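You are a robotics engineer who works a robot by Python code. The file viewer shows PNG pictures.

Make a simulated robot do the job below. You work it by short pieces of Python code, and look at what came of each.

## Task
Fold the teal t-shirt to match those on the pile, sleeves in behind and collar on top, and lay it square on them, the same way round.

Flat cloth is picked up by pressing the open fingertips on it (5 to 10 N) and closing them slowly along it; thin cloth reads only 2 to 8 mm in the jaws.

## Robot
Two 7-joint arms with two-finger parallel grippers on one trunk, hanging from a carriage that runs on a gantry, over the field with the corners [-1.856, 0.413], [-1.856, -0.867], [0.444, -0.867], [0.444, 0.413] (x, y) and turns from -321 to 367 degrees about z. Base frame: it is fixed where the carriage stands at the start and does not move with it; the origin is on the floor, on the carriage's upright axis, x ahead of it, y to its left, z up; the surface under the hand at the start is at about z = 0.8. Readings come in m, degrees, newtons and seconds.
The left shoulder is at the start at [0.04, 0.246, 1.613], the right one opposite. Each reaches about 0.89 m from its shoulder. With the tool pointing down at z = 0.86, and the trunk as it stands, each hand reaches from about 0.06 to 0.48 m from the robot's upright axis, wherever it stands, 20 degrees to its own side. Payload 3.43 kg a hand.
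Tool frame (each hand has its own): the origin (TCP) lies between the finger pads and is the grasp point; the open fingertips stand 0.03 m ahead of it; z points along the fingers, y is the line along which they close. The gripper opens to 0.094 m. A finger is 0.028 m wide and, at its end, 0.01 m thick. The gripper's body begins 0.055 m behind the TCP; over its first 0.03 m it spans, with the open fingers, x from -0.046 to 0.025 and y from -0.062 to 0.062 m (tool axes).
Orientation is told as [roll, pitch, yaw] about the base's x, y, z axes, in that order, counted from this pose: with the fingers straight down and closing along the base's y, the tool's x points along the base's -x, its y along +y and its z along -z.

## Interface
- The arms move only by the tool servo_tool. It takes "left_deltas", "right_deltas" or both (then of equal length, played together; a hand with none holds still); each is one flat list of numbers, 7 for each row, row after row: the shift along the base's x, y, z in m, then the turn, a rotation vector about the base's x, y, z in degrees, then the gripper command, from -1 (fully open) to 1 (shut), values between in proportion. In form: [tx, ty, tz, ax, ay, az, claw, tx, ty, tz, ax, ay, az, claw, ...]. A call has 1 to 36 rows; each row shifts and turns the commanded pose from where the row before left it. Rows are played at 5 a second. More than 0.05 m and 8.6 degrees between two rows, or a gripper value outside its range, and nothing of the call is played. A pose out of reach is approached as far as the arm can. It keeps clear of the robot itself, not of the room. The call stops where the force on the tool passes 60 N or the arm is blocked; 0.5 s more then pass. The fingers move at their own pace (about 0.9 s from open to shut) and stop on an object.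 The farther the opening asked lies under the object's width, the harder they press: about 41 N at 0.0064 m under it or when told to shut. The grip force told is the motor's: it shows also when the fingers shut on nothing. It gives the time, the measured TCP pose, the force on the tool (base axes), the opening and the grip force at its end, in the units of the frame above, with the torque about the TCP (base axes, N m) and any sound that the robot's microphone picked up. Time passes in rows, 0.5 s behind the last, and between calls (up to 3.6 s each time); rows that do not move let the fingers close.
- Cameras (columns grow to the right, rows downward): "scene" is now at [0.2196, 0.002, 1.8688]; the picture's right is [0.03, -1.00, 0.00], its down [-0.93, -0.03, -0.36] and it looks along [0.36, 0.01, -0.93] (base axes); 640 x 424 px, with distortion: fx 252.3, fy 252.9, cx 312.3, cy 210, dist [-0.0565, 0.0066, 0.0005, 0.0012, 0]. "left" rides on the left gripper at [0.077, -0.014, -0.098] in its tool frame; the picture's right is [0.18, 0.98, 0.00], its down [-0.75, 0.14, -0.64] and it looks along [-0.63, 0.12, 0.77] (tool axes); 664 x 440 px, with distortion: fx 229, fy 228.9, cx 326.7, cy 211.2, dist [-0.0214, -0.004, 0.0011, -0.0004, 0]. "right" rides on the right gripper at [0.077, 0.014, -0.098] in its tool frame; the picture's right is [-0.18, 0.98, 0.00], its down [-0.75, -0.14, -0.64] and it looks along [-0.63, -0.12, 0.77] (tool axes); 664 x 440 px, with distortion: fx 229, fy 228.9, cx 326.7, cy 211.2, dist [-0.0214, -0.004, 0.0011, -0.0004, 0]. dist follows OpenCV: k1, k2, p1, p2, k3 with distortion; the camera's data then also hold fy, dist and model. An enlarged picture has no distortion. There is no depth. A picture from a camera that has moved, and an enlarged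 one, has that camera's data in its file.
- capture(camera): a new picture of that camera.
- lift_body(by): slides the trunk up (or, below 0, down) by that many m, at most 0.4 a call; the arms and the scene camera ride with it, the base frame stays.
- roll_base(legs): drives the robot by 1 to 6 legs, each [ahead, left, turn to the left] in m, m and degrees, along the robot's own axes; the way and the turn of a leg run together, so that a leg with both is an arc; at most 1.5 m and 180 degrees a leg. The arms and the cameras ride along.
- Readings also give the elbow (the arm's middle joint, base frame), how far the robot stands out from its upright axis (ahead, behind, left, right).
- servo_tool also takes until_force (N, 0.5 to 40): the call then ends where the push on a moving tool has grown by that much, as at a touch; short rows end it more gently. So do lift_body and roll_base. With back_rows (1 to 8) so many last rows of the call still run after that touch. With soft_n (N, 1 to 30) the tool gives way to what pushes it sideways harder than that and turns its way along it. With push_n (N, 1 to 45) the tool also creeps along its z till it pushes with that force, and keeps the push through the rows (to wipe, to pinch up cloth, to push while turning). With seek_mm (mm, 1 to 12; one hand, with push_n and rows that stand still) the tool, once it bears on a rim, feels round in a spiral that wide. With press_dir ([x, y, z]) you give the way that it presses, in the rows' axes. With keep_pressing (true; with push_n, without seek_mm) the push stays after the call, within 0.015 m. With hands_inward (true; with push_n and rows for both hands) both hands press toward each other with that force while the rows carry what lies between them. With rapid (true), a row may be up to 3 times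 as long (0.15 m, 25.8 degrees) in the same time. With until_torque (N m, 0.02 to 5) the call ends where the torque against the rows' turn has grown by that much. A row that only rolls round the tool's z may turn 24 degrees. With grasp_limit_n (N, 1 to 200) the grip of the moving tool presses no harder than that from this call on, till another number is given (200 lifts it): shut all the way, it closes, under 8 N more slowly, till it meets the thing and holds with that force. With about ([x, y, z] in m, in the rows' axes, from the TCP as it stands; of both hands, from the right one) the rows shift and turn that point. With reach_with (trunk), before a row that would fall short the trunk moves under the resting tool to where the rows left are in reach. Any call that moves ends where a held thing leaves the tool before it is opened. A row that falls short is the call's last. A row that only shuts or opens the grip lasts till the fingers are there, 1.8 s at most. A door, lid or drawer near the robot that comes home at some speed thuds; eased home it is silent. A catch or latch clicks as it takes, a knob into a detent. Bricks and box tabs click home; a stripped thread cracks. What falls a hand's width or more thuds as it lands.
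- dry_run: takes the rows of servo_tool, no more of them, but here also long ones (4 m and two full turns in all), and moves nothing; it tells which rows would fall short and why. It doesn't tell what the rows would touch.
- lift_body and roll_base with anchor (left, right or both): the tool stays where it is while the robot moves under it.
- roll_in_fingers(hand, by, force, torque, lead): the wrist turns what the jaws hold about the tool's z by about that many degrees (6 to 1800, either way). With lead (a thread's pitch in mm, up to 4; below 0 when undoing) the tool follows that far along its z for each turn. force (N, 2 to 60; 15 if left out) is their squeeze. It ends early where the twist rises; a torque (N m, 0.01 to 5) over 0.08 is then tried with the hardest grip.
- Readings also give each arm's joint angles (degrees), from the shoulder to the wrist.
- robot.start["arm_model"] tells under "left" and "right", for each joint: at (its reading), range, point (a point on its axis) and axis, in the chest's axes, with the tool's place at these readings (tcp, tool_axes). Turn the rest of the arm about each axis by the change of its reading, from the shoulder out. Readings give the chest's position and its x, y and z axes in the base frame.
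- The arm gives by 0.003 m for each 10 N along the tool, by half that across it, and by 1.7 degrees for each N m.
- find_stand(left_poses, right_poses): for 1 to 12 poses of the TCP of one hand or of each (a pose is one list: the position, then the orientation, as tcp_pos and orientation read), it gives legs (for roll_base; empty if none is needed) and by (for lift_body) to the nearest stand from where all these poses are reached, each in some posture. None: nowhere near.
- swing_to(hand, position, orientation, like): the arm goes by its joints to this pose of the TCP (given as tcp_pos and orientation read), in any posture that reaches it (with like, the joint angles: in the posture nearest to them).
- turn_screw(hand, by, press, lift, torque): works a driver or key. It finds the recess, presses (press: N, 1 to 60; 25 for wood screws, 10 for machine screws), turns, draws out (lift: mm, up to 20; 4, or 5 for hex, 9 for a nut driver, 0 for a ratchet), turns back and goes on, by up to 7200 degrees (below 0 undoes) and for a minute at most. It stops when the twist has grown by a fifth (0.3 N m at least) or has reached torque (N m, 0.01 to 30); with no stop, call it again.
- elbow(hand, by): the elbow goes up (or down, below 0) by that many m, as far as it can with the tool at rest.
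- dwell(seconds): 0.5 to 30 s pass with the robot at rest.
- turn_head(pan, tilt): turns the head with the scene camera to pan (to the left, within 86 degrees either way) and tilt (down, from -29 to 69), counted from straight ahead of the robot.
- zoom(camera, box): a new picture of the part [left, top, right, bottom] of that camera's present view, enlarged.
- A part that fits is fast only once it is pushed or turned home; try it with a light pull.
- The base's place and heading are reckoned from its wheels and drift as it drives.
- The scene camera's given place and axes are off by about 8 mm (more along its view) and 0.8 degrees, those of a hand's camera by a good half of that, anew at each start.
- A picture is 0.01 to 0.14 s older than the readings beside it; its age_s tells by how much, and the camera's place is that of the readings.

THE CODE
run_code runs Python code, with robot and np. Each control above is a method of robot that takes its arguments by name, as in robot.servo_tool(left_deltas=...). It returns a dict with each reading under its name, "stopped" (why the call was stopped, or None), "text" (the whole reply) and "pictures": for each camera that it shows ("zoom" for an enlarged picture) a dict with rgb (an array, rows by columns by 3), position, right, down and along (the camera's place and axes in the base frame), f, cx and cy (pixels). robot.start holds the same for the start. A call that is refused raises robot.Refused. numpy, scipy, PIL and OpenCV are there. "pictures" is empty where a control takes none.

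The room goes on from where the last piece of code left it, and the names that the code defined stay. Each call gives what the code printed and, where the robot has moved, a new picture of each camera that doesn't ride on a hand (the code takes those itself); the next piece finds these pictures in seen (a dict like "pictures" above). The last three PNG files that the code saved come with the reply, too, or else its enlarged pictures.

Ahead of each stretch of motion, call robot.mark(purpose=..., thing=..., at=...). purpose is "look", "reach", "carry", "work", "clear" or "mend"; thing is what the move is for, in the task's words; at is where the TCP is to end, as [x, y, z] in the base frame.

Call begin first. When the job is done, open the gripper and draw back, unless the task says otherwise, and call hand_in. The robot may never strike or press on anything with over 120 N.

Request:
begin()

```text
The code runs in /workdir/runs/start0.
clock: 0.0
left_tcp_pos: [0.2369, 0.3128, 1.1408]
left_orientation: [0.1, 0.0, 0.0]
left_ft_force: [0.0, 0.0, 0.0]
left_torque: [0.0, 0.0, 0.0]
left_width: 0.094
left_finger_force: 0.2
left_joint angles: [-32.2, -2.3, 8.6, 130.3, 17.4, -98.5, -25.7]
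left_elbow: [-0.114, 0.237, 1.31]
right_tcp_pos: [0.3907, 0.0316, 1.0482]
right_orientation: [0.0, 0.0, 0.0]
right_ft_force: [0.0, 0.0, 0.0]
right_torque: [0.0, 0.0, 0.0]
right_width: 0.094
right_finger_force: 0.0
right_joint angles: [7.6, -6.0, -38.0, 77.9, 0.1, -87.6, 38.2]
right_elbow: [0.109, -0.192, 1.285]
trunk travel left (down, up): [-0.766, 0.015]
robot x, y, heading: [-0.0031, -0.0059, 0.1]
stands out: [0.44, 0.18, 0.37, 0.31]
chest position: [0.0, 0.0, 1.6134]
chest axes: [[1.0, 0.0, 0.0], [0.0, 1.0, 0.0], [0.0, 0.0, 1.0]]
head pan, tilt: [1.8, 68.8]
at 0 s; pictures: scene
```

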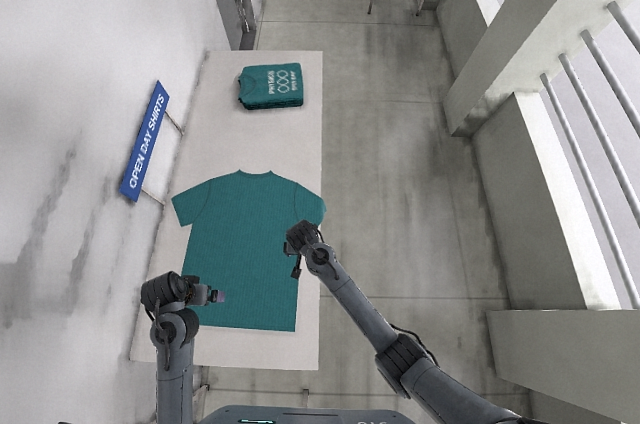

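```python
from PIL import Image
import cv2, json
print(robot.start.keys())
print(robot.start['text'])
def save(p,name,s=1):
    im=Image.fromarray(p['rgb'])
    if s!=1: im=im.resize((int(im.width*s),int(im.height*s)),Image.LANCZOS)
    im.save(name)
r=robot.capture(camera='scene'); S0=r['pictures']['scene']
print({k:v for k,v in S0.items() if k!='rgb'})
save(S0,'s0.png',2)
r=robot.zoom(camera='scene',box=[220,45,320,125]); Zp=r['pictures']['zoom']; save(Zp,'zp.png')
print({k:v for k,v in Zp.items() if k!='rgb'}, Zp['rgb'].shape)
r=robot.zoom(camera='scene',box=[120,150,360,380]); Zs=r['pictures']['zoom']; save(Zs,'zs.png')
print({k:v for k,v in Zs.items() if k!='rgb'}, Zs['rgb'].shape)
```

```text
dict_keys(['stopped', 'text', 'clock', 'left_tcp_pos', 'left_orientation', 'left_ft_force', 'left_torque', 'left_width', 'left_finger_force', 'left_joint angles', 'left_elbow', 'right_tcp_pos', 'right_orientation', 'right_ft_force', 'right_torque', 'right_width', 'right_finger_force', 'right_joint angles', 'right_elbow', 'trunk travel left (down, up)', 'robot x, y, heading', 'stands out', 'chest position', 'chest axes', 'head pan, tilt', 'pictures', 'arm_model'])
clock: 0.0
left_tcp_pos: [0.2369, 0.3128, 1.1408]
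left_orientation: [0.1, 0.0, 0.0]
left_ft_force: [0.0, 0.0, 0.0]
left_torque: [0.0, 0.0, 0.0]
left_width: 0.094
left_finger_force: 0.2
left_joint angles: [-32.2, -2.3, 8.6, 130.3, 17.4, -98.5, -25.7]
left_elbow: [-0.114, 0.237, 1.31]
right_tcp_pos: [0.3907, 0.0316, 1.0482]
right_orientation: [0.0, 0.0, 0.0]
right_ft_force: [0.0, 0.0, 0.0]
right_torque: [0.0, 0.0, 0.0]
right_width: 0.094
right_finger_force: 0.0
right_joint angles: [7.6, -6.0, -38.0, 77.9, 0.1, -87.6, 38.2]
right_elbow: [0.109, -0.192, 1.285]
trunk travel left (down, up): [-0.766, 0.015]
robot x, y, heading: [-0.0031, -0.0059, 0.1]
stands out: [0.44, 0.18, 0.37, 0.31]
chest position: [0.0, 0.0, 1.6134]
chest axes: [[1.0, 0.0, 0.0], [0.0, 1.0, 0.0], [0.0, 0.0, 1.0]]
head pan, tilt: [1.8, 68.8]
{'position': array([0.2196, 0.002 , 1.8688]), 'right': array([ 0.0322, -0.9995,  0.    ]), 'down': array([-0.9316, -0.0301, -0.3624]), 'along': array([ 0.3622,  0.0117, -0.932 ]), 'f': 252.3, 'cx': 312.3, 'cy': 210.0, 'fy': 252.9, 'dist': array([-0.0565,  0.0066,  0.0005,  0.0012,  0.    ]), 'model': 'radial', 'age_s': 0.038}
{'position': array([0.2196, 0.002 , 1.8688]), 'right': array([ 0.0322, -0.9995,  0.    ]), 'down': array([-0.9316, -0.0301, -0.3624]), 'along': array([ 0.3622,  0.0117, -0.932 ]), 'f': 1254.9, 'cx': 538.5, 'cy': 847.0, 'age_s': 0.038} (422, 640, 3)
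{'position': array([0.2196, 0.002 , 1.8688]), 'right': array([ 0.0322, -0.9995,  0.    ]), 'down': array([-0.9316, -0.0301, -0.3624]), 'along': array([ 0.3622,  0.0117, -0.932 ]), 'f': 440.1, 'cx': 455.7, 'cy': 108.5, 'age_s': 0.038} (422, 640, 3)
at 0 s; pictures: s0.png, zp.png, zs.png
```

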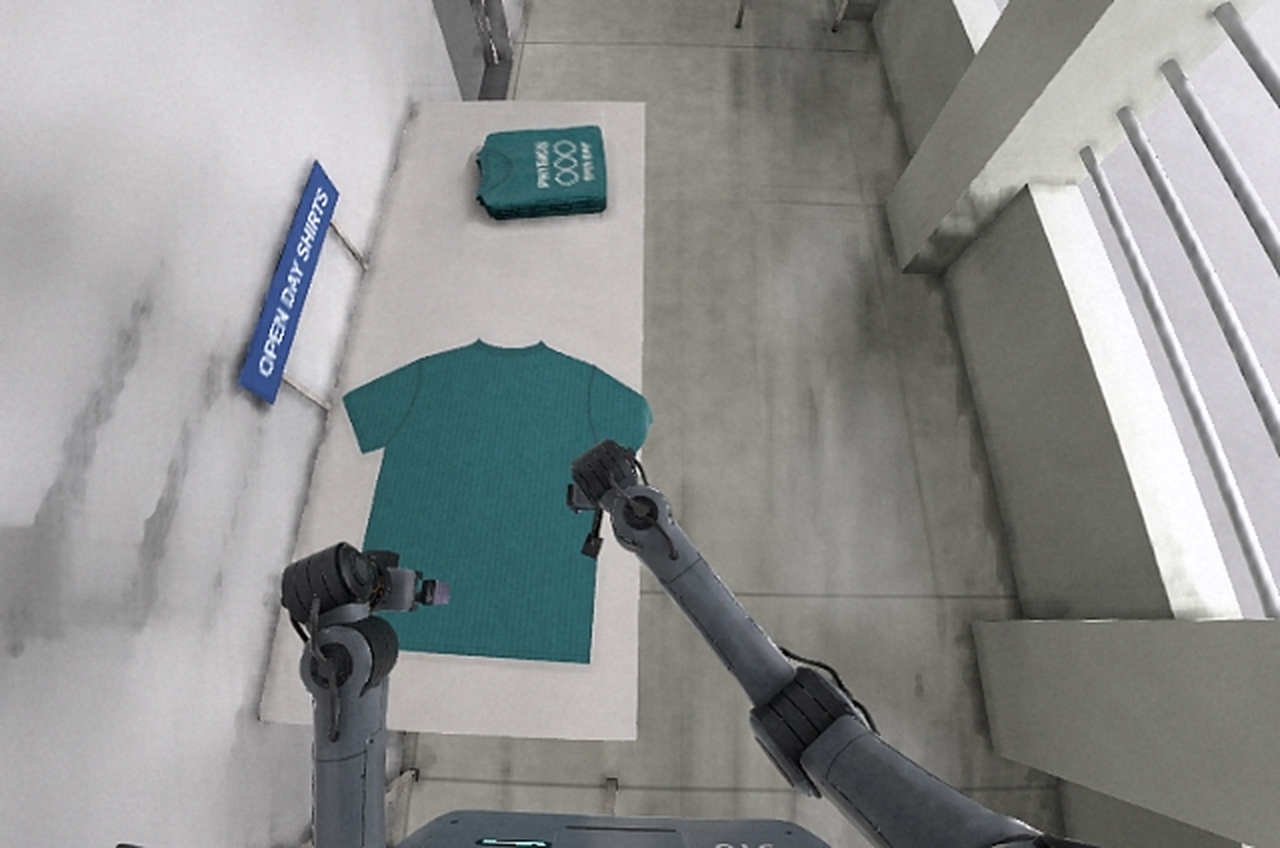

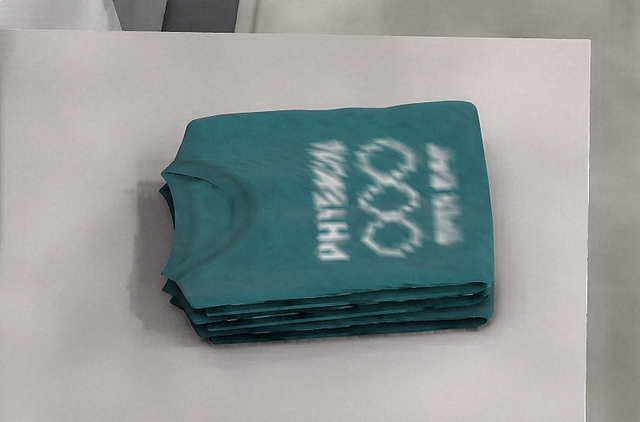

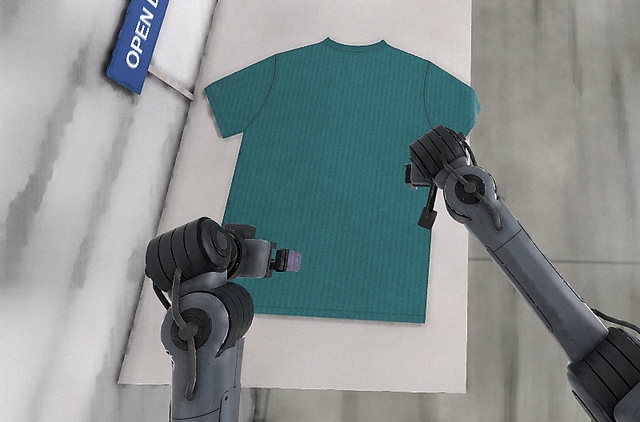

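```python
def ray(p,u,v):
    fx=p['f']; fy=p.get('fy',fx)
    if 'dist' in p:
        K=np.array([[fx,0,p['cx']],[0,fy,p['cy']],[0,0,1.]])
        q=cv2.undistortPoints(np.array([[[u,v]]],float),K,np.array(p['dist'],float))[0,0]
    else: q=[(u-p['cx'])/fx,(v-p['cy'])/fy]
    return q[0]*np.array(p['right'])+q[1]*np.array(p['down'])+np.array(p['along'])
def hit(p,u,v,z=0.8):
    d=ray(p,u,v); o=np.array(p['position']); return o+d*(z-o[2])/d[2]
def proj(p,P):
    P=np.asarray(P,float); d=P-np.array(p['position'])
    Z=d@p['along']; x=d@p['right']/Z; y=d@p['down']/Z
    if 'dist' in p:
        k1,k2,p1,p2,k3=p['dist']; r2=x*x+y*y; k=1+k1*r2+k2*r2*r2+k3*r2**3
        x,y=x*k+2*p1*x*y+p2*(r2+2*x*x), y*k+p1*(r2+2*y*y)+2*p2*x*y
        x=np.where((r2>4)|(Z<=0),1e4,x)
    return np.stack([p['cx']+p['f']*x,p['cy']+p.get('fy',p['f'])*y],-1)
def top(p,name,x0,x1,y0,y1,z=0.8,res=0.001,grid=0.1,pts=None):
    xs=np.arange(x1,x0,-res); ys=np.arange(y1,y0,-res)
    X,Y=np.meshgrid(xs,ys,indexing='ij')
    uv=proj(p,np.stack([X,Y,np.full_like(X,z)],-1)).astype(np.float32)
    im=cv2.remap(p['rgb'],uv[...,0],uv[...,1],cv2.INTER_CUBIC)
    raw=im.copy()
    if grid:
        ov=im.copy()
        for x in np.arange(np.ceil(x0/grid)*grid,x1,grid):
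            r_=int(round((x1-x)/res)); cv2.line(ov,(0,r_),(im.shape[1],r_),(255,255,0),1); cv2.putText(im,'%.2f'%x,(2,r_-3),0,0.45,(255,0,0),1)
        for y in np.arange(np.ceil(y0/grid)*grid,y1,grid):
            c=int(round((y1-y)/res)); cv2.line(ov,(c,0),(c,im.shape[0]),(255,255,0),1); cv2.putText(im,'%.2f'%y,(c+2,12),0,0.45,(255,0,0),1)
        im=cv2.addWeighted(im,0.7,ov,0.3,0)
    for q in (pts or []):
        cv2.circle(im,(int((y1-q[1])/res),int((x1-q[0])/res)),4,(255,0,0),1)
    if name: Image.fromarray(im).save(name)
    return raw
L0=robot.capture(camera='left')['pictures']['left']; R0=robot.capture(camera='right')['pictures']['right']
save(L0,'l0.png',1.5); save(R0,'r0.png',1.5)
top(S0,'t0.png',-0.1,1.7,-0.2,0.9,res=0.0015)
print(robot.start['arm_model'])
for p in (L0,R0): print({k:v for k,v in p.items() if k!='rgb'})
```

```text
{'left': {'at': [-32.19, -2.32, 8.61, 130.27, 17.41, -98.46, -25.72], 'range': [[-66.0, 170.0], [-23.0, 147.0], [-147.0, 147.0], [2.0, 144.0], [-84.0, 84.0], [-115.0, 115.0], [-172.0, 172.0]], 'point': [[0.04, 0.1732, 0.0], [0.04, 0.2462, 0.0], [-0.0141, 0.2421, -0.0859], [-0.1143, 0.2371, -0.3031], [0.1673, 0.2789, -0.2942], [0.2369, 0.3125, -0.2826], [0.2369, 0.3126, -0.3376]], 'axis': [[0.0, -1.0, 0.0], [0.8463, 0.0, -0.5327], [0.5323, 0.0405, 0.8456], [0.148, -0.9879, -0.0458], [-0.1327, -0.0657, 0.989], [0.4344, -0.9007, -0.0016], [-0.0002, -0.0018, 1.0]], 'slides': [False, False, False, False, False, False, False], 'tcp': [0.2369, 0.3128, -0.4726], 'tool_axes': [[-1.0, -0.0005, -0.0002], [-0.0005, 1.0, 0.0018], [0.0002, 0.0018, -1.0]]}, 'right': {'at': [7.59, -6.02, -37.95, 77.91, 0.13, -87.58, 38.22], 'range': [[-66.0, 170.0], [-23.0, 147.0], [-147.0, 147.0], [2.0, 144.0], [-84.0, 84.0], [-115.0, 115.0], [-172.0, 172.0]], 'point':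 [[0.04, -0.1732, 0.0], [0.04, -0.2462, 0.0], [0.0534, -0.2355, -0.1002], [0.1087, -0.1915, -0.3287], [0.3294, -0.0168, -0.3719], [0.3908, 0.0315, -0.3751], [0.3908, 0.0315, -0.4301]], 'axis': [[0.0, -1.0, 0.0], [-0.9912, 0.0, -0.1322], [0.1314, 0.1049, -0.9858], [0.6205, -0.7842, -0.0007], [-0.0334, -0.0256, -0.9991], [0.6187, -0.7856, -0.0006], [-0.0002, 0.0006, -1.0]], 'slides': [False, False, False, False, False, False, False], 'tcp': [0.3907, 0.0316, -0.5651], 'tool_axes': [[-1.0, 0.0, 0.0002], [0.0, 1.0, 0.0006], [-0.0002, 0.0006, -1.0]]}}
{'position': array([0.1603, 0.2984, 1.2382]), 'right': array([-1.850e-01,  9.827e-01,  4.000e-04]), 'down': array([0.7534, 0.1415, 0.6422]), 'along': array([ 0.631 ,  0.1191, -0.7666]), 'f': 229.0, 'cx': 326.7, 'cy': 211.2, 'fy': 228.9, 'dist': array([-0.0214, -0.004 ,  0.0011, -0.0004,  0.    ]), 'model': 'radial', 'age_s': 0.043}
{'position': array([0.3131, 0.0445, 1.1465]), 'right': array([ 0.1838,  0.983 , -0.001 ]), 'down': array([ 0.7537, -0.1403,  0.642 ]), 'along': array([ 0.631 , -0.1186, -0.7667]), 'f': 229.0, 'cx': 326.7, 'cy': 211.2, 'fy': 228.9, 'dist': array([-0.0214, -0.004 ,  0.0011, -0.0004,  0.    ]), 'model': 'radial', 'age_s': 0.02}
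at 0 s; pictures: l0.png, r0.png, t0.png
```

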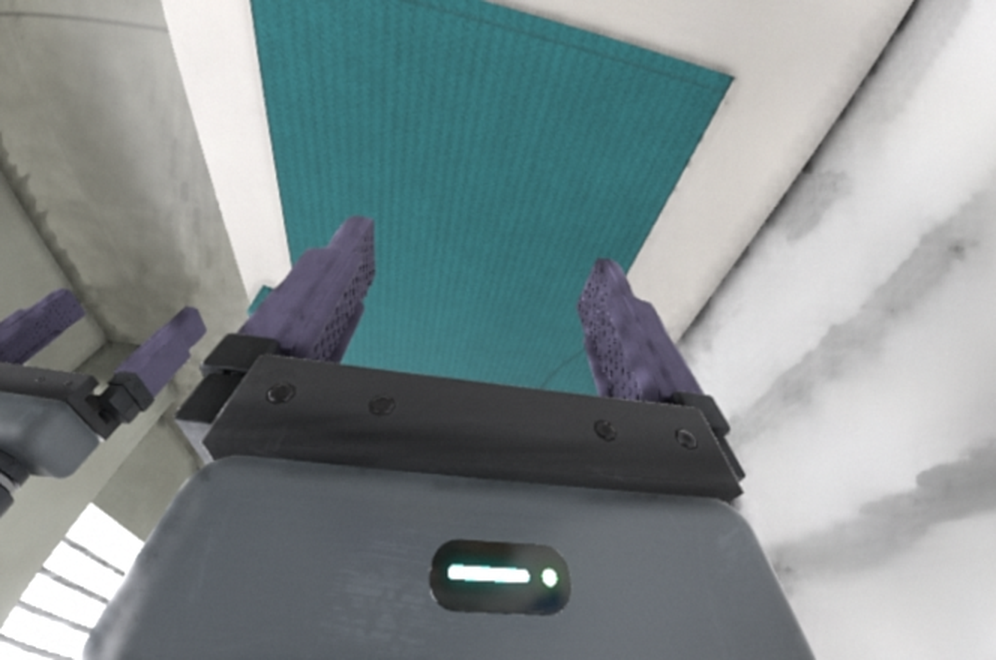

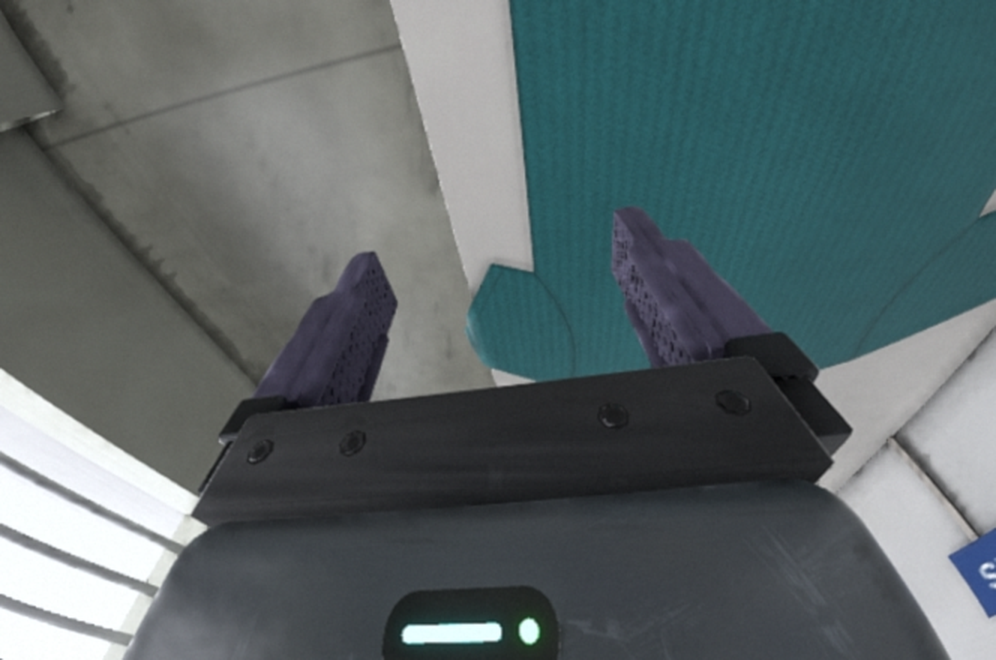

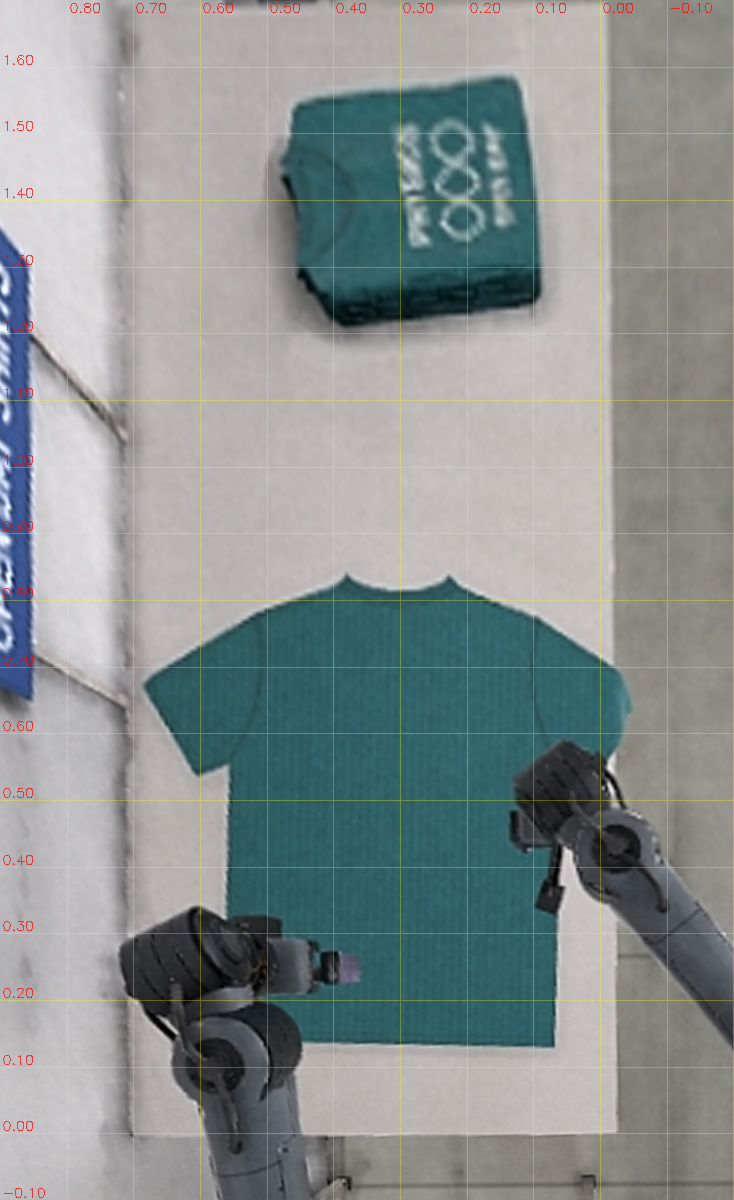

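```python
for LP,RP in [([[0.16,0.54,0.83,0,0,90],[0.16,0.3,0.83,0,0,90]],[[0.62,0.63,0.83,0,0,90],[0.62,0.2,0.83,0,0,90]]),
              ([[1.24,0.42,0.9,0,0,90],[1.24,0.1,1.2,0,0,90]],[[1.46,0.42,0.9,0,0,90],[1.46,0.1,1.2,0,0,90]])]:
    try:
        r=robot.find_stand(left_poses=LP,right_poses=RP); print(r['text'])
    except Exception as e: print('ref',e)
r=robot.zoom(camera='right',box=[280,150,420,270]); save(r['pictures']['zoom'],'a.png',1.5)
r=robot.zoom(camera='scene',box=[280,165,345,235]); save(r['pictures']['zoom'],'b.png',1.5)
r=robot.zoom(camera='scene',box=[100,70,220,220]); save(r['pictures']['zoom'],'c.png',1.5)
```

```text
legs: [[0.225, 0.4099, 0.0], [0.0, 0.0, 30.0]]
by: -0.3
legs: None
by: None
at 0 s; pictures: scene, a.png, b.png, c.png
```

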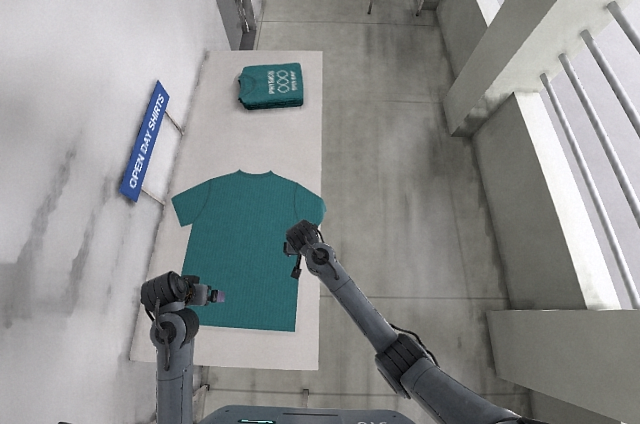

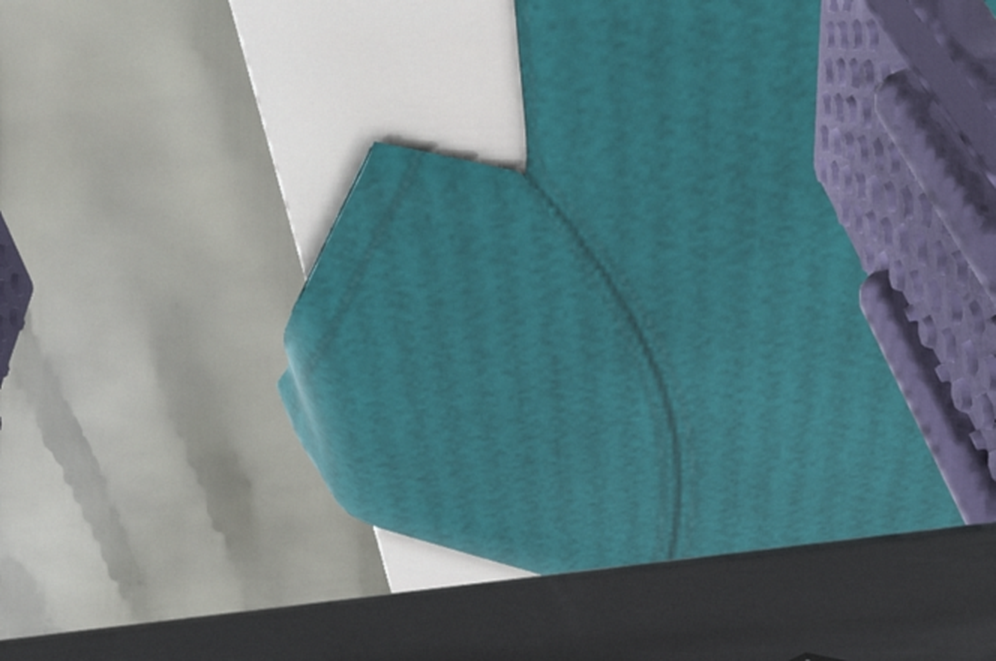

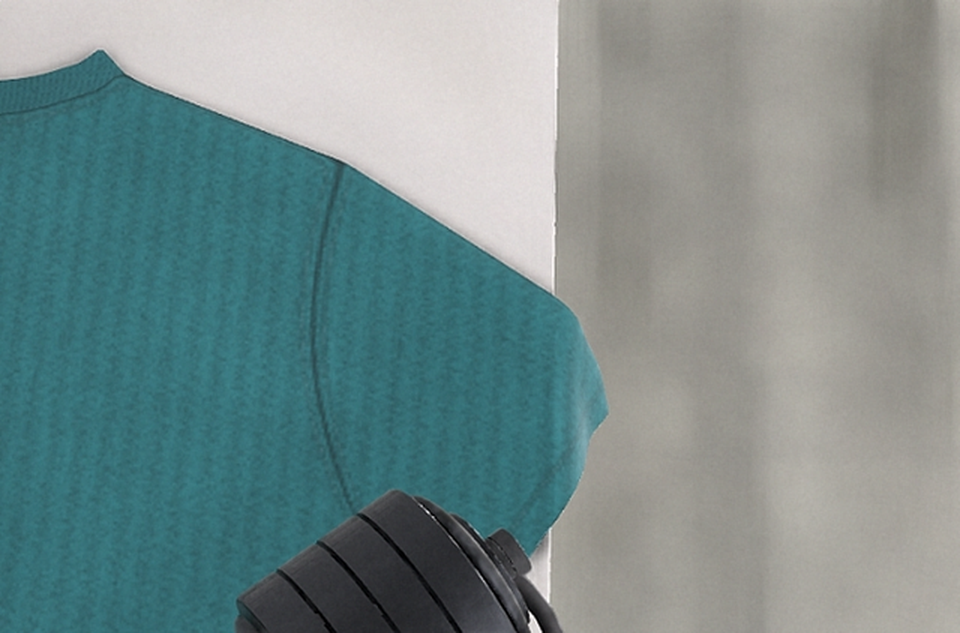

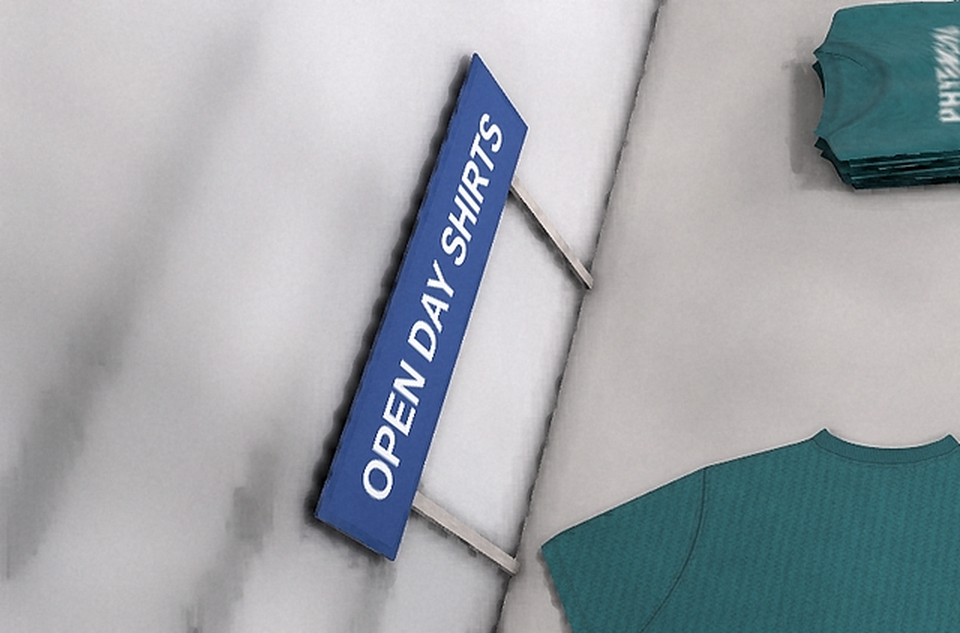

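```python
def fs(L=None,R=None):
    kw={}
    if L: kw['left_poses']=L
    if R: kw['right_poses']=R
    try:
        r=robot.find_stand(**kw); return r.get('legs'),r.get('by')
    except Exception as e: return 'ref',e
for x in [0.9,1.1,1.2,1.3,1.4,1.5,1.7,-0.8,-1.2,-1.6]:
    print(x,fs(R=[[x,0.3,0.9,0,0,0]]))
for y in [0.9,1.2,1.5,-1.0,-1.3,-1.6]:
    print('y',y,fs(R=[[0.2,y,0.9,0,0,0]]))
print(fs(L=[[1.24,0.42,0.9,0,0,90]],R=[[1.46,0.42,0.9,0,0,90]]))
print(fs(L=[[1.35,0.42,0.9,0,0,0]],R=[[1.35,0.2,0.9,0,0,0]]))
```

```text
0.9 ([[0.375, 0.3, 0.0]], -0.4)
1.1 ([[0.4439, 0.375, 0.0], [0.0, 0.0, 30.0]], -0.3)
1.2 ([[0.4439, 0.225, 0.0], [0.0, 0.0, 60.0]], -0.4)
1.3 ([[0.4439, 0.375, 0.0], [0.0, 0.0, 60.0]], -0.5)
1.4 (None, None)
1.5 (None, None)
1.7 (None, None)
-0.8 ([[-0.45, 0.3, 0.0]], -0.2)
-1.2 ([[-0.825, 0.375, 0.0]], -0.2)
-1.6 ([[-1.2, 0.4099, 0.0]], -0.2)
y 0.9 ([[0.0, 0.4099, 0.0], [0.0, 0.0, 90.0]], -0.2)
y 1.2 (None, None)
y 1.5 (None, None)
y -1.0 ([[0.075, -0.3, 0.0]], -0.2)
y -1.3 ([[0.075, -0.6, 0.0]], -0.2)
y -1.6 ([[0.0, -0.8639, 0.0]], -0.3)
(None, None)
(None, None)
at 0 s; pictures: scene
```

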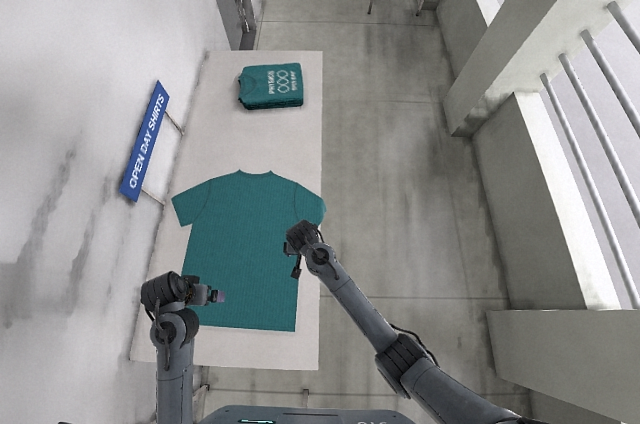

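```python
def tri(obs):
    A=np.zeros((3,3)); b=np.zeros(3)
    for p,u,v in obs:
        d=ray(p,u,v); d/=np.linalg.norm(d); M=np.eye(3)-np.outer(d,d); A+=M; b+=M@np.array(p['position'])
    X=np.linalg.solve(A,b)
    return X,[np.round(proj(p,X)-[u,v],1) for p,u,v in obs]
# right armpit etc
print('left hem corner (left cam)',hit(L0,734/1.5,77/1.5))
print('right hem corner (scene)',hit(Zs,425,323))
print('right sleeve low tip', hit(R0,492/1.5,264/1.5), hit(L0,265/1.5,285/1.5), tri([(R0,492/1.5,264/1.5),(L0,265/1.5,285/1.5)]))
print('right armpit',hit(R0,534/1.5,271/1.5))
print('left armpit',hit(R0,982/1.5,216/1.5),hit(Zs,243,133),tri([(R0,982/1.5,216/1.5),(Zs,243,133)]))
a=top(L0,None,0,0.9,-0.1,0.75,grid=0);b=top(R0,None,0,0.9,-0.1,0.75,grid=0);c=top(S0,None,0,0.9,-0.1,0.75,grid=0)
Image.fromarray(np.dstack([a[...,0],b[...,0],c[...,0]])).save('a.png')
# dry runs under the chest
for z in [1.0,1.1,1.2,1.3]:
    rows=[0,0,z-0.19-1.1408,0,0,0,-1]+[-0.1,-0.15,0,0,0,0,-1]+[-0.137,-0.16,0,0,0,0,-1]
    try: print(z,robot.dry_run(left_deltas=rows)['text'])
    except Exception as e: print(e)
```

```text
left hem corner (left cam) [0.14342541 0.56096491 0.8       ]
right hem corner (scene) [0.12888269 0.06635339 0.8       ]
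right sleeve low tip [0.5196807 0.0079064 0.8      ] [0.52184097 0.01003866 0.8       ] (array([0.52289941, 0.00794567, 0.79689889]), [array([0.4, 0.6]), array([-0.1, -0.5])])
right armpit [0.53819684 0.05509518 0.8       ]
left armpit [0.55271163 0.56365855 0.8       ] [0.55048156 0.55547627 0.8       ] (array([0.54754572, 0.55141395, 0.80810976]), [array([-0.2,  0.3]), array([-0.1,  0.1])])
1.0 left hand would fall short: row 3 (row 3: the arm would meet the robot's body; short by 0.032 m and 0.0 degrees; another posture of the arm reaches the last pose; with reach_with the robot looks for a place from which the rows are in reach)
1.1 every row is in reach
1.2 every row is in reach
1.3 every row is in reach
at 0 s; pictures: scene, a.png
```

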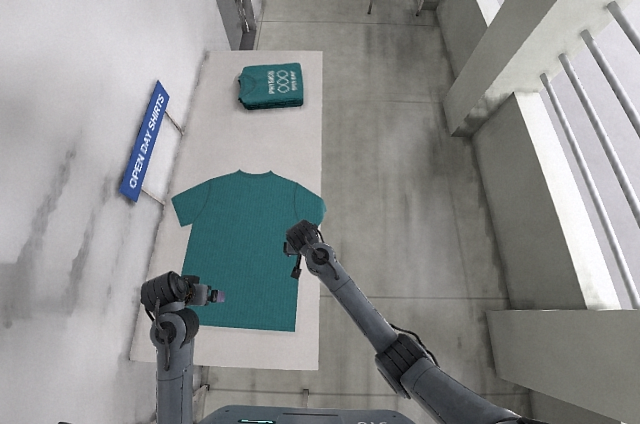

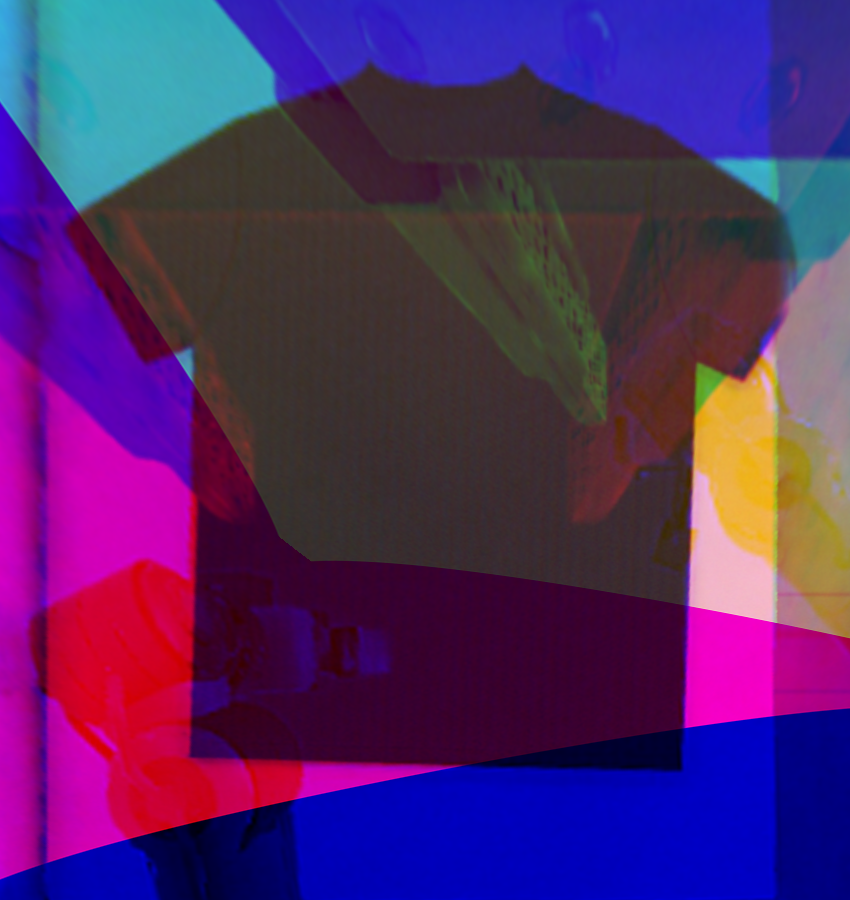

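```python
from scipy.spatial.transform import Rotation as Rot
def dr(**kw):
    try: return robot.dry_run(**kw)['text']
    except Exception as e: return 'REF '+str(e)
for z in [1.35,1.4,1.45,1.5]:
    rows=[0,0,z-0.19-1.1408,0,0,0,-1]+[-0.1,-0.15,0,0,0,0,-1]+[-0.137,-0.16,0,0,0,0,-1]
    print(z,dr(left_deltas=rows))
# tool horizontal pointing to -y, TCP under the chest, rising
for x in [0.06,0.0,-0.08,-0.14]:
    rows=[0,0,0.0,-90,0,0,1]+[x-0.237,-0.28,0.04,0,0,0,1]+sum([[0,0,0.02,0,0,0,1] for i in range(20)],[])
    print(x,dr(left_deltas=rows))
```

```text
1.35 left hand would fall short: row 1 (row 1: the arm would meet the robot's body; short by 0.006 m and 0.0 degrees; another posture of the arm reaches the last pose; with reach_with the robot looks for a place from which the rows are in reach)
1.4 left hand would fall short: row 1, 2, 3 (row 1: the arm would meet the robot's body; short by 0.056 m and 0.0 degrees; another posture of the arm reaches the last pose; with reach_with the robot looks for a place from which the rows are in reach)
1.45 left hand would fall short: row 1, 2, 3 (row 1: the arm would meet the robot's body; short by 0.107 m and 0.0 degrees; no clear posture reaches the last pose from here; with reach_with the robot looks for a place from which the rows are in reach)
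1.5 left hand would fall short: row 1, 2, 3 (row 1: the arm would meet the robot's body; short by 0.156 m and 0.0 degrees; no clear posture reaches the last pose from here; with reach_with the robot looks for a place from which the rows are in reach)
0.06 left hand would fall short: row 1, 2, 3, 4, 5, 6, 7, 8, 9, 10, 11, 12, 13, 14, 15, 16, 17, 18, 19, 20, 21, 22 (row 1: the arm would meet the robot's body; short by 0.0 m and 69.0 degrees; no clear posture reaches the last pose from here; with reach_with the robot looks for a place from which the rows are in reach)
0.0 left hand would fall short: row 1, 2, 3, 4, 5, 6, 7, 8, 9, 10, 11, 12, 13, 14, 15, 16, 17, 18, 19, 20, 21, 22 (row 1: the arm would meet the robot's body; short by 0.0 m and 69.0 degrees; no clear posture reaches the last pose from here; with reach_with the robot looks for a place from which the rows are in reach)
-0.08 left hand would fall short: row 1, 2, 3, 4, 5, 6, 7, 8, 9, 10, 11, 12, 13, 14, 15, 16, 17, 18, 19, 20, 21, 22 (row 1: the arm would meet the robot's body; short by 0.0 m and 69.0 degrees; no clear posture reaches the last pose from here; with reach_with the robot looks for a place from which the rows are in reach)
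-0.14 left hand would fall short: row 1, 2, 3, 4, 5, 6, 7, 8, 9, 10, 11, 12, 13, 14, 15, 16, 17, 18, 19, 20, 21, 22 (row 1: the arm would meet the robot's body; short by 0.0 m and 69.0 degrees; the last pose is in reach with the trunk moved by -0.25 m; with reach_with the robot looks for a place from which the rows are in reach)
at 0 s; pictures: scene
```

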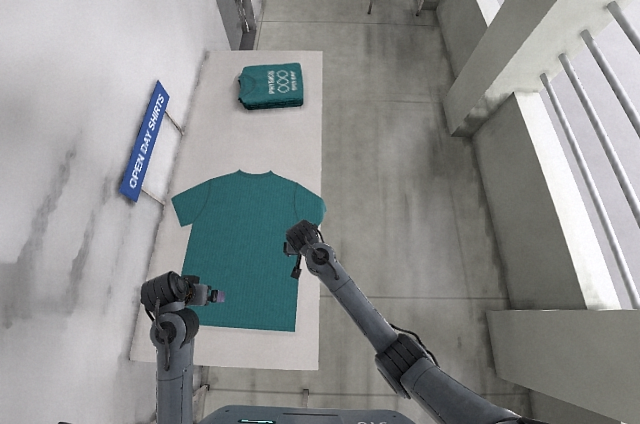

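```python
print('bottom',hit(Zp,213,343),hit(Zp,490,326))
for z in [0.84,0.85,0.86,0.87]:
    C=[hit(Zp,u,v,z)[:2] for u,v in [(190,122),(474,101),(493,283),(192,308),(162,173),(161,273)]]
    print(z,np.round(C,3).tolist(),'w',np.linalg.norm(C[0]-C[3]).round(3),np.linalg.norm(C[1]-C[2]).round(3),'collar',np.linalg.norm(C[4]-C[5]).round(3))
print('shirt collar',hit(Zs,328,38),hit(Zs,384,40),np.linalg.norm(hit(Zs,328,38)-hit(Zs,384,40)))
for n,(u,v) in dict(Lsh=(275,55),Rsh=(428,61),Ltip=(204,89),Llow=(222,138),Larm=(243,133),Rhem=(425,323),tableNR=(466,393),tableNL=(118,383)).items(): print(n,hit(Zs,u,v).round(3))
AM=robot.start['arm_model']
def fk(h,q,allp=False):
    m=AM[h]; R=np.eye(3); t=np.zeros(3); P=[]
    for i in range(7):
        p=np.array(m['point'][i]); a=np.array(m['axis'][i]); a=a/np.linalg.norm(a)
        P.append(R@p+t)
        Ri=Rot.from_rotvec(a*np.radians(q[i]-m['at'][i])).as_matrix()
        t=t+R@(p-Ri@p); R=R@Ri
    pos=R@np.array(m['tcp'])+t; Rt=R@np.array(m['tool_axes']).T
    return (pos,Rt,np.array(P)) if allp else (pos,Rt)
for h in ('left','right'):
    p,R_,P=fk(h,[90,0,0,2,0,0,0],True); print(h,p.round(3),R_.round(2).tolist(),P.round(3).tolist())
    for e in [2,5,10,15,20,30]:
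        p,R_,P=fk(h,[90,0,0,e,0,0,0],True); print(e,np.linalg.norm(P[5]-P[1]).round(4),end='; ')
    print()
```

```text
bottom [1.2089674  0.38665947 0.8       ] [1.24216132 0.08791775 0.8       ]
0.84 [[1.489, 0.439], [1.532, 0.118], [1.263, 0.084], [1.218, 0.4], [1.41, 0.459], [1.265, 0.44]] w 0.273 0.272 collar 0.146
0.85 [[1.476, 0.434], [1.52, 0.117], [1.252, 0.083], [1.208, 0.396], [1.398, 0.455], [1.255, 0.436]] w 0.271 0.269 collar 0.144
0.86 [[1.464, 0.43], [1.507, 0.116], [1.242, 0.083], [1.199, 0.393], [1.386, 0.45], [1.245, 0.431]] w 0.268 0.267 collar 0.143
0.87 [[1.452, 0.426], [1.494, 0.115], [1.232, 0.082], [1.189, 0.389], [1.375, 0.446], [1.235, 0.427]] w 0.265 0.264 collar 0.142
shirt collar [0.83363558 0.37688299 0.8       ] [0.83231423 0.22076747 0.8       ] 0.15612111767920278
Lsh [0.776 0.514 0.8  ]
Rsh [0.771 0.095 0.8  ]
Ltip [0.669 0.684 0.8  ]
Llow [0.536 0.606 0.8  ]
Larm [0.55  0.555 0.8  ]
Rhem [0.129 0.066 0.8  ]
tableNR [ 0.    -0.027  0.8  ]
tableNL [-0.005  0.703  0.8  ]
left [0.931 0.246 0.019] [[0.03, 0.0, 1.0], [0.0, 1.0, -0.0], [-1.0, 0.0, 0.03]] [[0.04, 0.173, 0.0], [0.04, 0.246, 0.0], [0.142, 0.246, -0.0], [0.379, 0.246, 0.031], [0.663, 0.246, 0.01], [0.741, 0.246, 0.013], [0.796, 0.246, 0.015]]
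2 0.701; 5 0.7021; 10 0.7028; 15 0.7022; 20 0.7003; 30 0.6924; 
right [ 0.931 -0.246  0.019] [[0.03, 0.0, 1.0], [0.0, 1.0, -0.0], [-1.0, 0.0, 0.03]] [[0.04, -0.173, 0.0], [0.04, -0.246, 0.0], [0.142, -0.246, 0.0], [0.379, -0.246, 0.031], [0.663, -0.246, 0.01], [0.741, -0.246, 0.013], [0.796, -0.246, 0.015]]
2 0.701; 5 0.7021; 10 0.7028; 15 0.7022; 20 0.7002; 30 0.6924;
at 0 s; pictures: none, as the robot has not moved
```

```python
R0m=np.diag([-1.,1,-1])
ST=dict(robot.start)
def upd(r):
    for k,v in r.items():
        if k not in('pictures','text'): ST[k]=v
    return r
def Rof(o): return Rot.from_euler('xyz',o,degrees=True)
def pose(h): return np.array(ST[h+'_tcp_pos'],float),Rof(ST[h+'_orientation'])
def zdir(R): return R.apply([0,0,-1.])
def tip(h):
    p,R=pose(h); return p+0.03*zdir(R)
def claw(w): return float(np.clip(1-2*w/0.094,-1,1))
def brief(r=None):
    if r is not None: print('stopped:',r.get('stopped'))
    for h in('left','right'):
        print(h,'tcp',ST[h+'_tcp_pos'],'tip',tip(h).round(4),'ori',ST[h+'_orientation'],'F',ST[h+'_ft_force'],'w',ST[h+'_width'],'g',ST[h+'_finger_force'],'q',ST[h+'_joint angles'],'elb',ST[h+'_elbow'])
    print('base',ST['robot x, y, heading'],'chest',ST['chest position'],'t',ST['clock'],'out',ST['stands out'])
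def arc_leg(x,y,hd):
    x0,y0,h0=ST['robot x, y, heading']; a=np.radians(h0); d=np.array([x-x0,y-y0])
    d=np.array([[np.cos(a),np.sin(a)],[-np.sin(a),np.cos(a)]])@d
    ph=np.radians(hd-h0)
    if abs(ph)>1e-4:
        V=np.array([[np.sin(ph),-(1-np.cos(ph))],[1-np.cos(ph),np.sin(ph)]])/ph; d=np.linalg.solve(V,d)
    return [float(d[0]),float(d[1]),float(hd-h0)]
def cap(c): return robot.capture(camera=c)['pictures'][c]
robot.mark(purpose='reach',thing='teal t-shirt',at=[0.63,0.0,0.83])
leg=arc_leg(0.39,-0.12,90); print(leg)
r=upd(robot.roll_base(legs=[leg])); print(r['text'])
S1=cap('scene'); save(S1,'a.png',2); top(S1,'b.png',-0.1,1.7,-0.2,0.9,res=0.0015)
```

```text
[0.21872624563030746, -0.3984500574986605, 89.9]
clock: 4.2
left_tcp_pos: [0.0868, 0.1219, 1.1407]
left_orientation: [0.1, 0.0, 88.5]
left_ft_force: [-0.2, -0.7, -0.2]
left_torque: [0.15, 0.04, -0.1]
left_width: 0.094
left_finger_force: 0.0
left_joint angles: [-32.2, -2.3, 8.6, 130.3, 17.4, -98.5, -25.7]
left_elbow: [0.153, -0.231, 1.31]
right_tcp_pos: [0.372, 0.2682, 1.0481]
right_orientation: [0.0, 0.0, 88.5]
right_ft_force: [-1.4, 0.6, -0.6]
right_torque: [-0.22, -0.22, -0.01]
right_width: 0.094
right_finger_force: 0.0
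right_joint angles: [7.6, -6.0, -38.0, 77.9, 0.1, -87.6, 38.2]
right_elbow: [0.5879, -0.019, 1.285]
trunk travel left (down, up): [-0.766, 0.015]
robot x, y, heading: [0.3955, -0.1216, 88.6]
stands out: [0.44, 0.18, 0.37, 0.31]
chest position: [0.3934, -0.123, 1.6134]
chest axes: [[0.0261, 0.9997, -0.0001], [-0.9997, 0.0261, 0.0001], [0.0001, 0.0001, 1.0]]
head pan, tilt: [1.8, 68.8]
cut short: leg 1
at 4 s; pictures: scene, a.png, b.png
```

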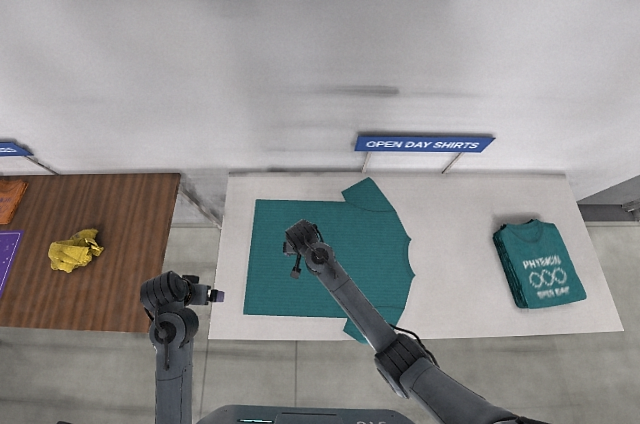

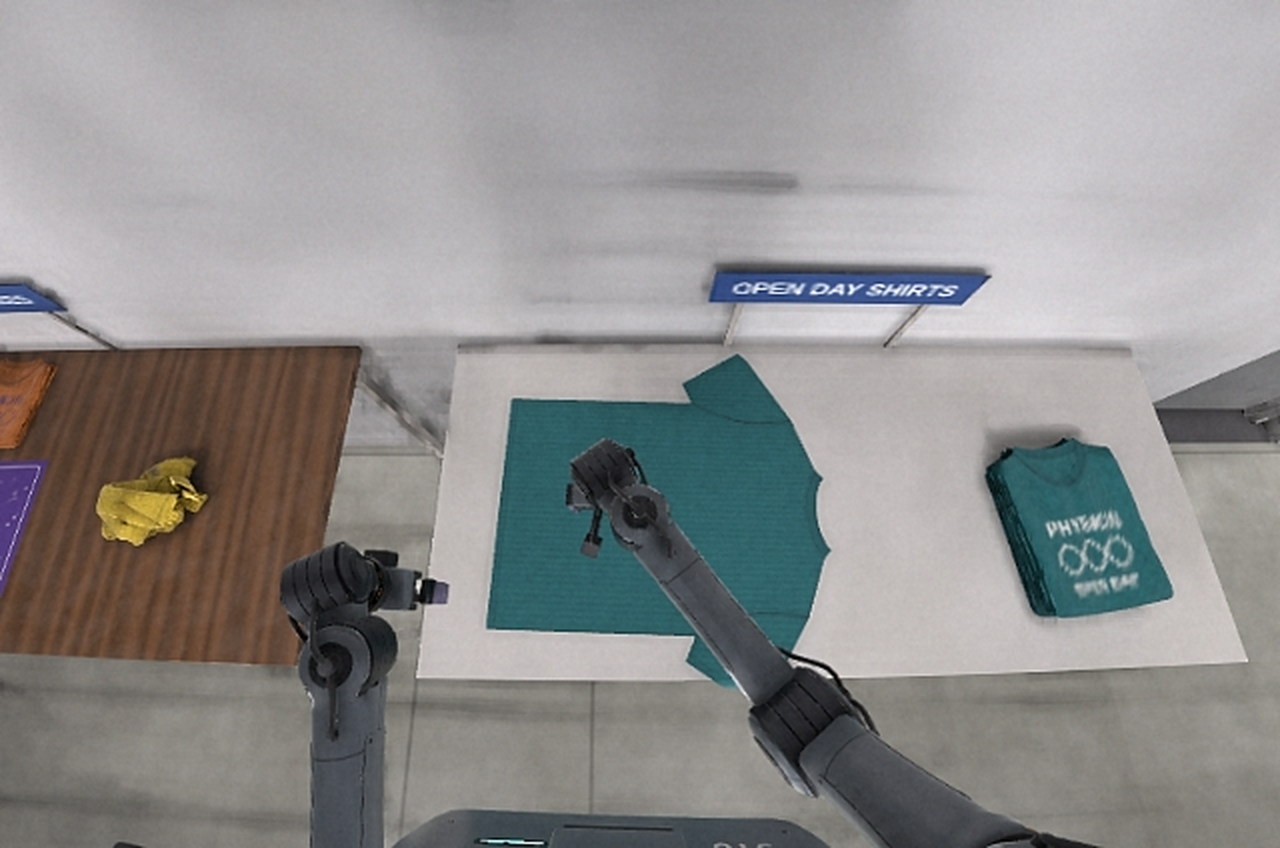

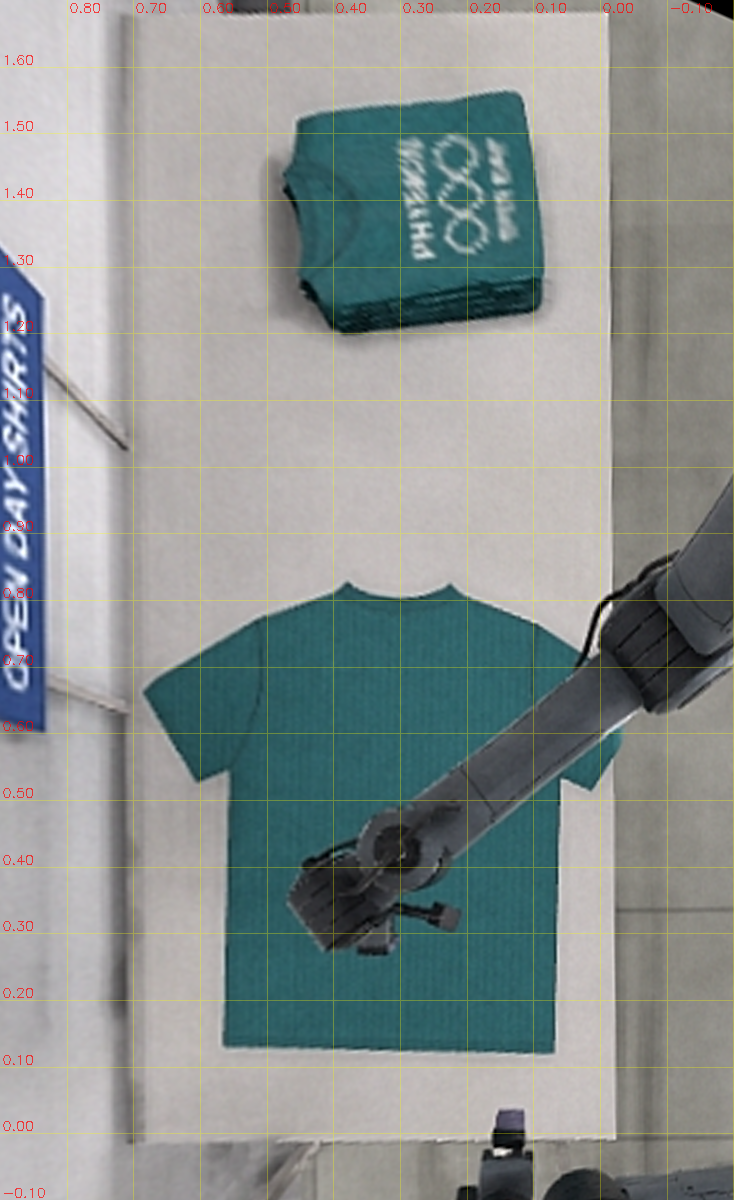

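```python
from scipy.spatial.transform import Slerp
def rows_from(h,poses,claws):
    p,R=pose(h); out=[]
    for (q,Q),c in zip(poses,claws):
        out+=list(map(float,q-p))+list(map(float,np.degrees((Q*R.inv()).as_rotvec())))+[float(c)]
        p,R=q,Q
    return out
def ease(t): return 0.5*t+0.5*(0.5-0.5*np.cos(np.pi*t))
def line(h,p1,R1,n,start=None,e=ease):
    p0,R0=start if start else pose(h)
    sl=Slerp([0,1],Rot.concatenate([R0,R1]))
    return [(p0+(np.array(p1)-p0)*e(t),sl(min(1,e(t)))) for t in np.arange(1,n+1)/n]
def tcp_of(tp,R): return np.array(tp,float)-0.03*zdir(R)
def chk(rows):
    a=np.array(rows).reshape(-1,7); return len(a),np.linalg.norm(a[:,:3],axis=1).max().round(4),np.linalg.norm(a[:,3:6],axis=1).max().round(2)
Rd=Rof([0,0,90])
n=10
Lr=rows_from('left',line('left',[0.165,0.078,1.085],Rd,n),[claw(0.05)]*n)
Rr=rows_from('right',line('right',[0.625,0.005,1.085],Rd,n),[claw(0.05)]*n)
print(chk(Lr),chk(Rr),dr(left_deltas=Lr,right_deltas=Rr))
```

```text
(10, np.float64(0.0134), np.float64(0.19)) (10, np.float64(0.0467), np.float64(0.19)) every row is in reach
at 4 s; pictures: scene
```

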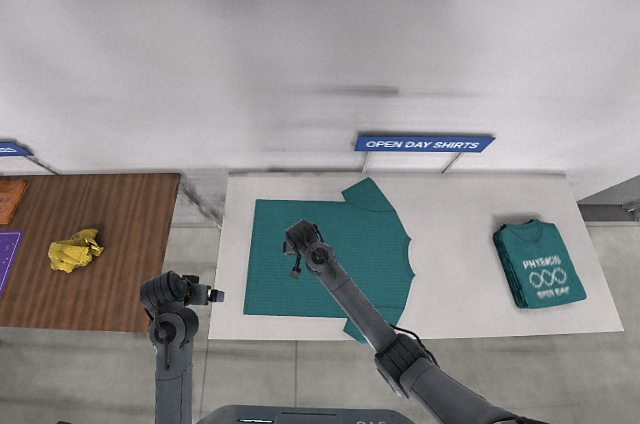

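```python
t=dr(right_deltas=[0.4,0,0,0,0,0,-1]); print(t)
if 'every row' in t:
    r=upd(robot.servo_tool(left_deltas=Lr,right_deltas=Rr)); print(r['stopped'])
    r=upd(robot.lift_body(by=-0.2)); brief(r)
    L1=cap('left');R1=cap('right');S2=cap('scene')
    Image.fromarray(np.hstack([L1['rgb'],R1['rgb']])).save('a.png')
    a=top(L1,'t1.png',0.05,0.35,-0.08,0.22,res=0.0005,grid=0.05); b=top(R1,'t2.png',0.45,0.75,-0.12,0.18,res=0.0005,grid=0.05)
    Image.fromarray(np.hstack([np.array(Image.open('t1.png'))[:600,:600],np.array(Image.open('t2.png'))[:600,:600]])).save('b.png')
    import os; os.remove('t1.png'); os.remove('t2.png')
```

```text
every row is in reach
None
stopped: None
left tcp [0.1654, 0.0779, 0.8857] tip [0.1653 0.0779 0.8557] ori [0.1, 0.0, 89.9] F [-0.3, -0.4, 1.3] w 0.0502 g 0.0 q [-40.6, 6.0, -9.4, 126.2, 19.8, -85.0, -7.3] elb [0.113, -0.272, 1.137]
right tcp [0.6254, 0.0053, 0.8853] tip [0.6253 0.0054 0.8553] ori [0.2, -0.2, 89.8] F [0.1, -1.9, -0.4] w 0.0499 g 0.0 q [-52.0, 9.0, -3.7, 130.3, -12.6, -77.3, 20.4] elb [0.685, -0.335, 1.182]
base [0.3957, -0.1216, 88.6] chest [0.3938, -0.1228, 1.4132] t 9.7 out [0.26, 0.28, 0.33, 0.36]
at 10 s; pictures: scene, a.png, b.png
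```

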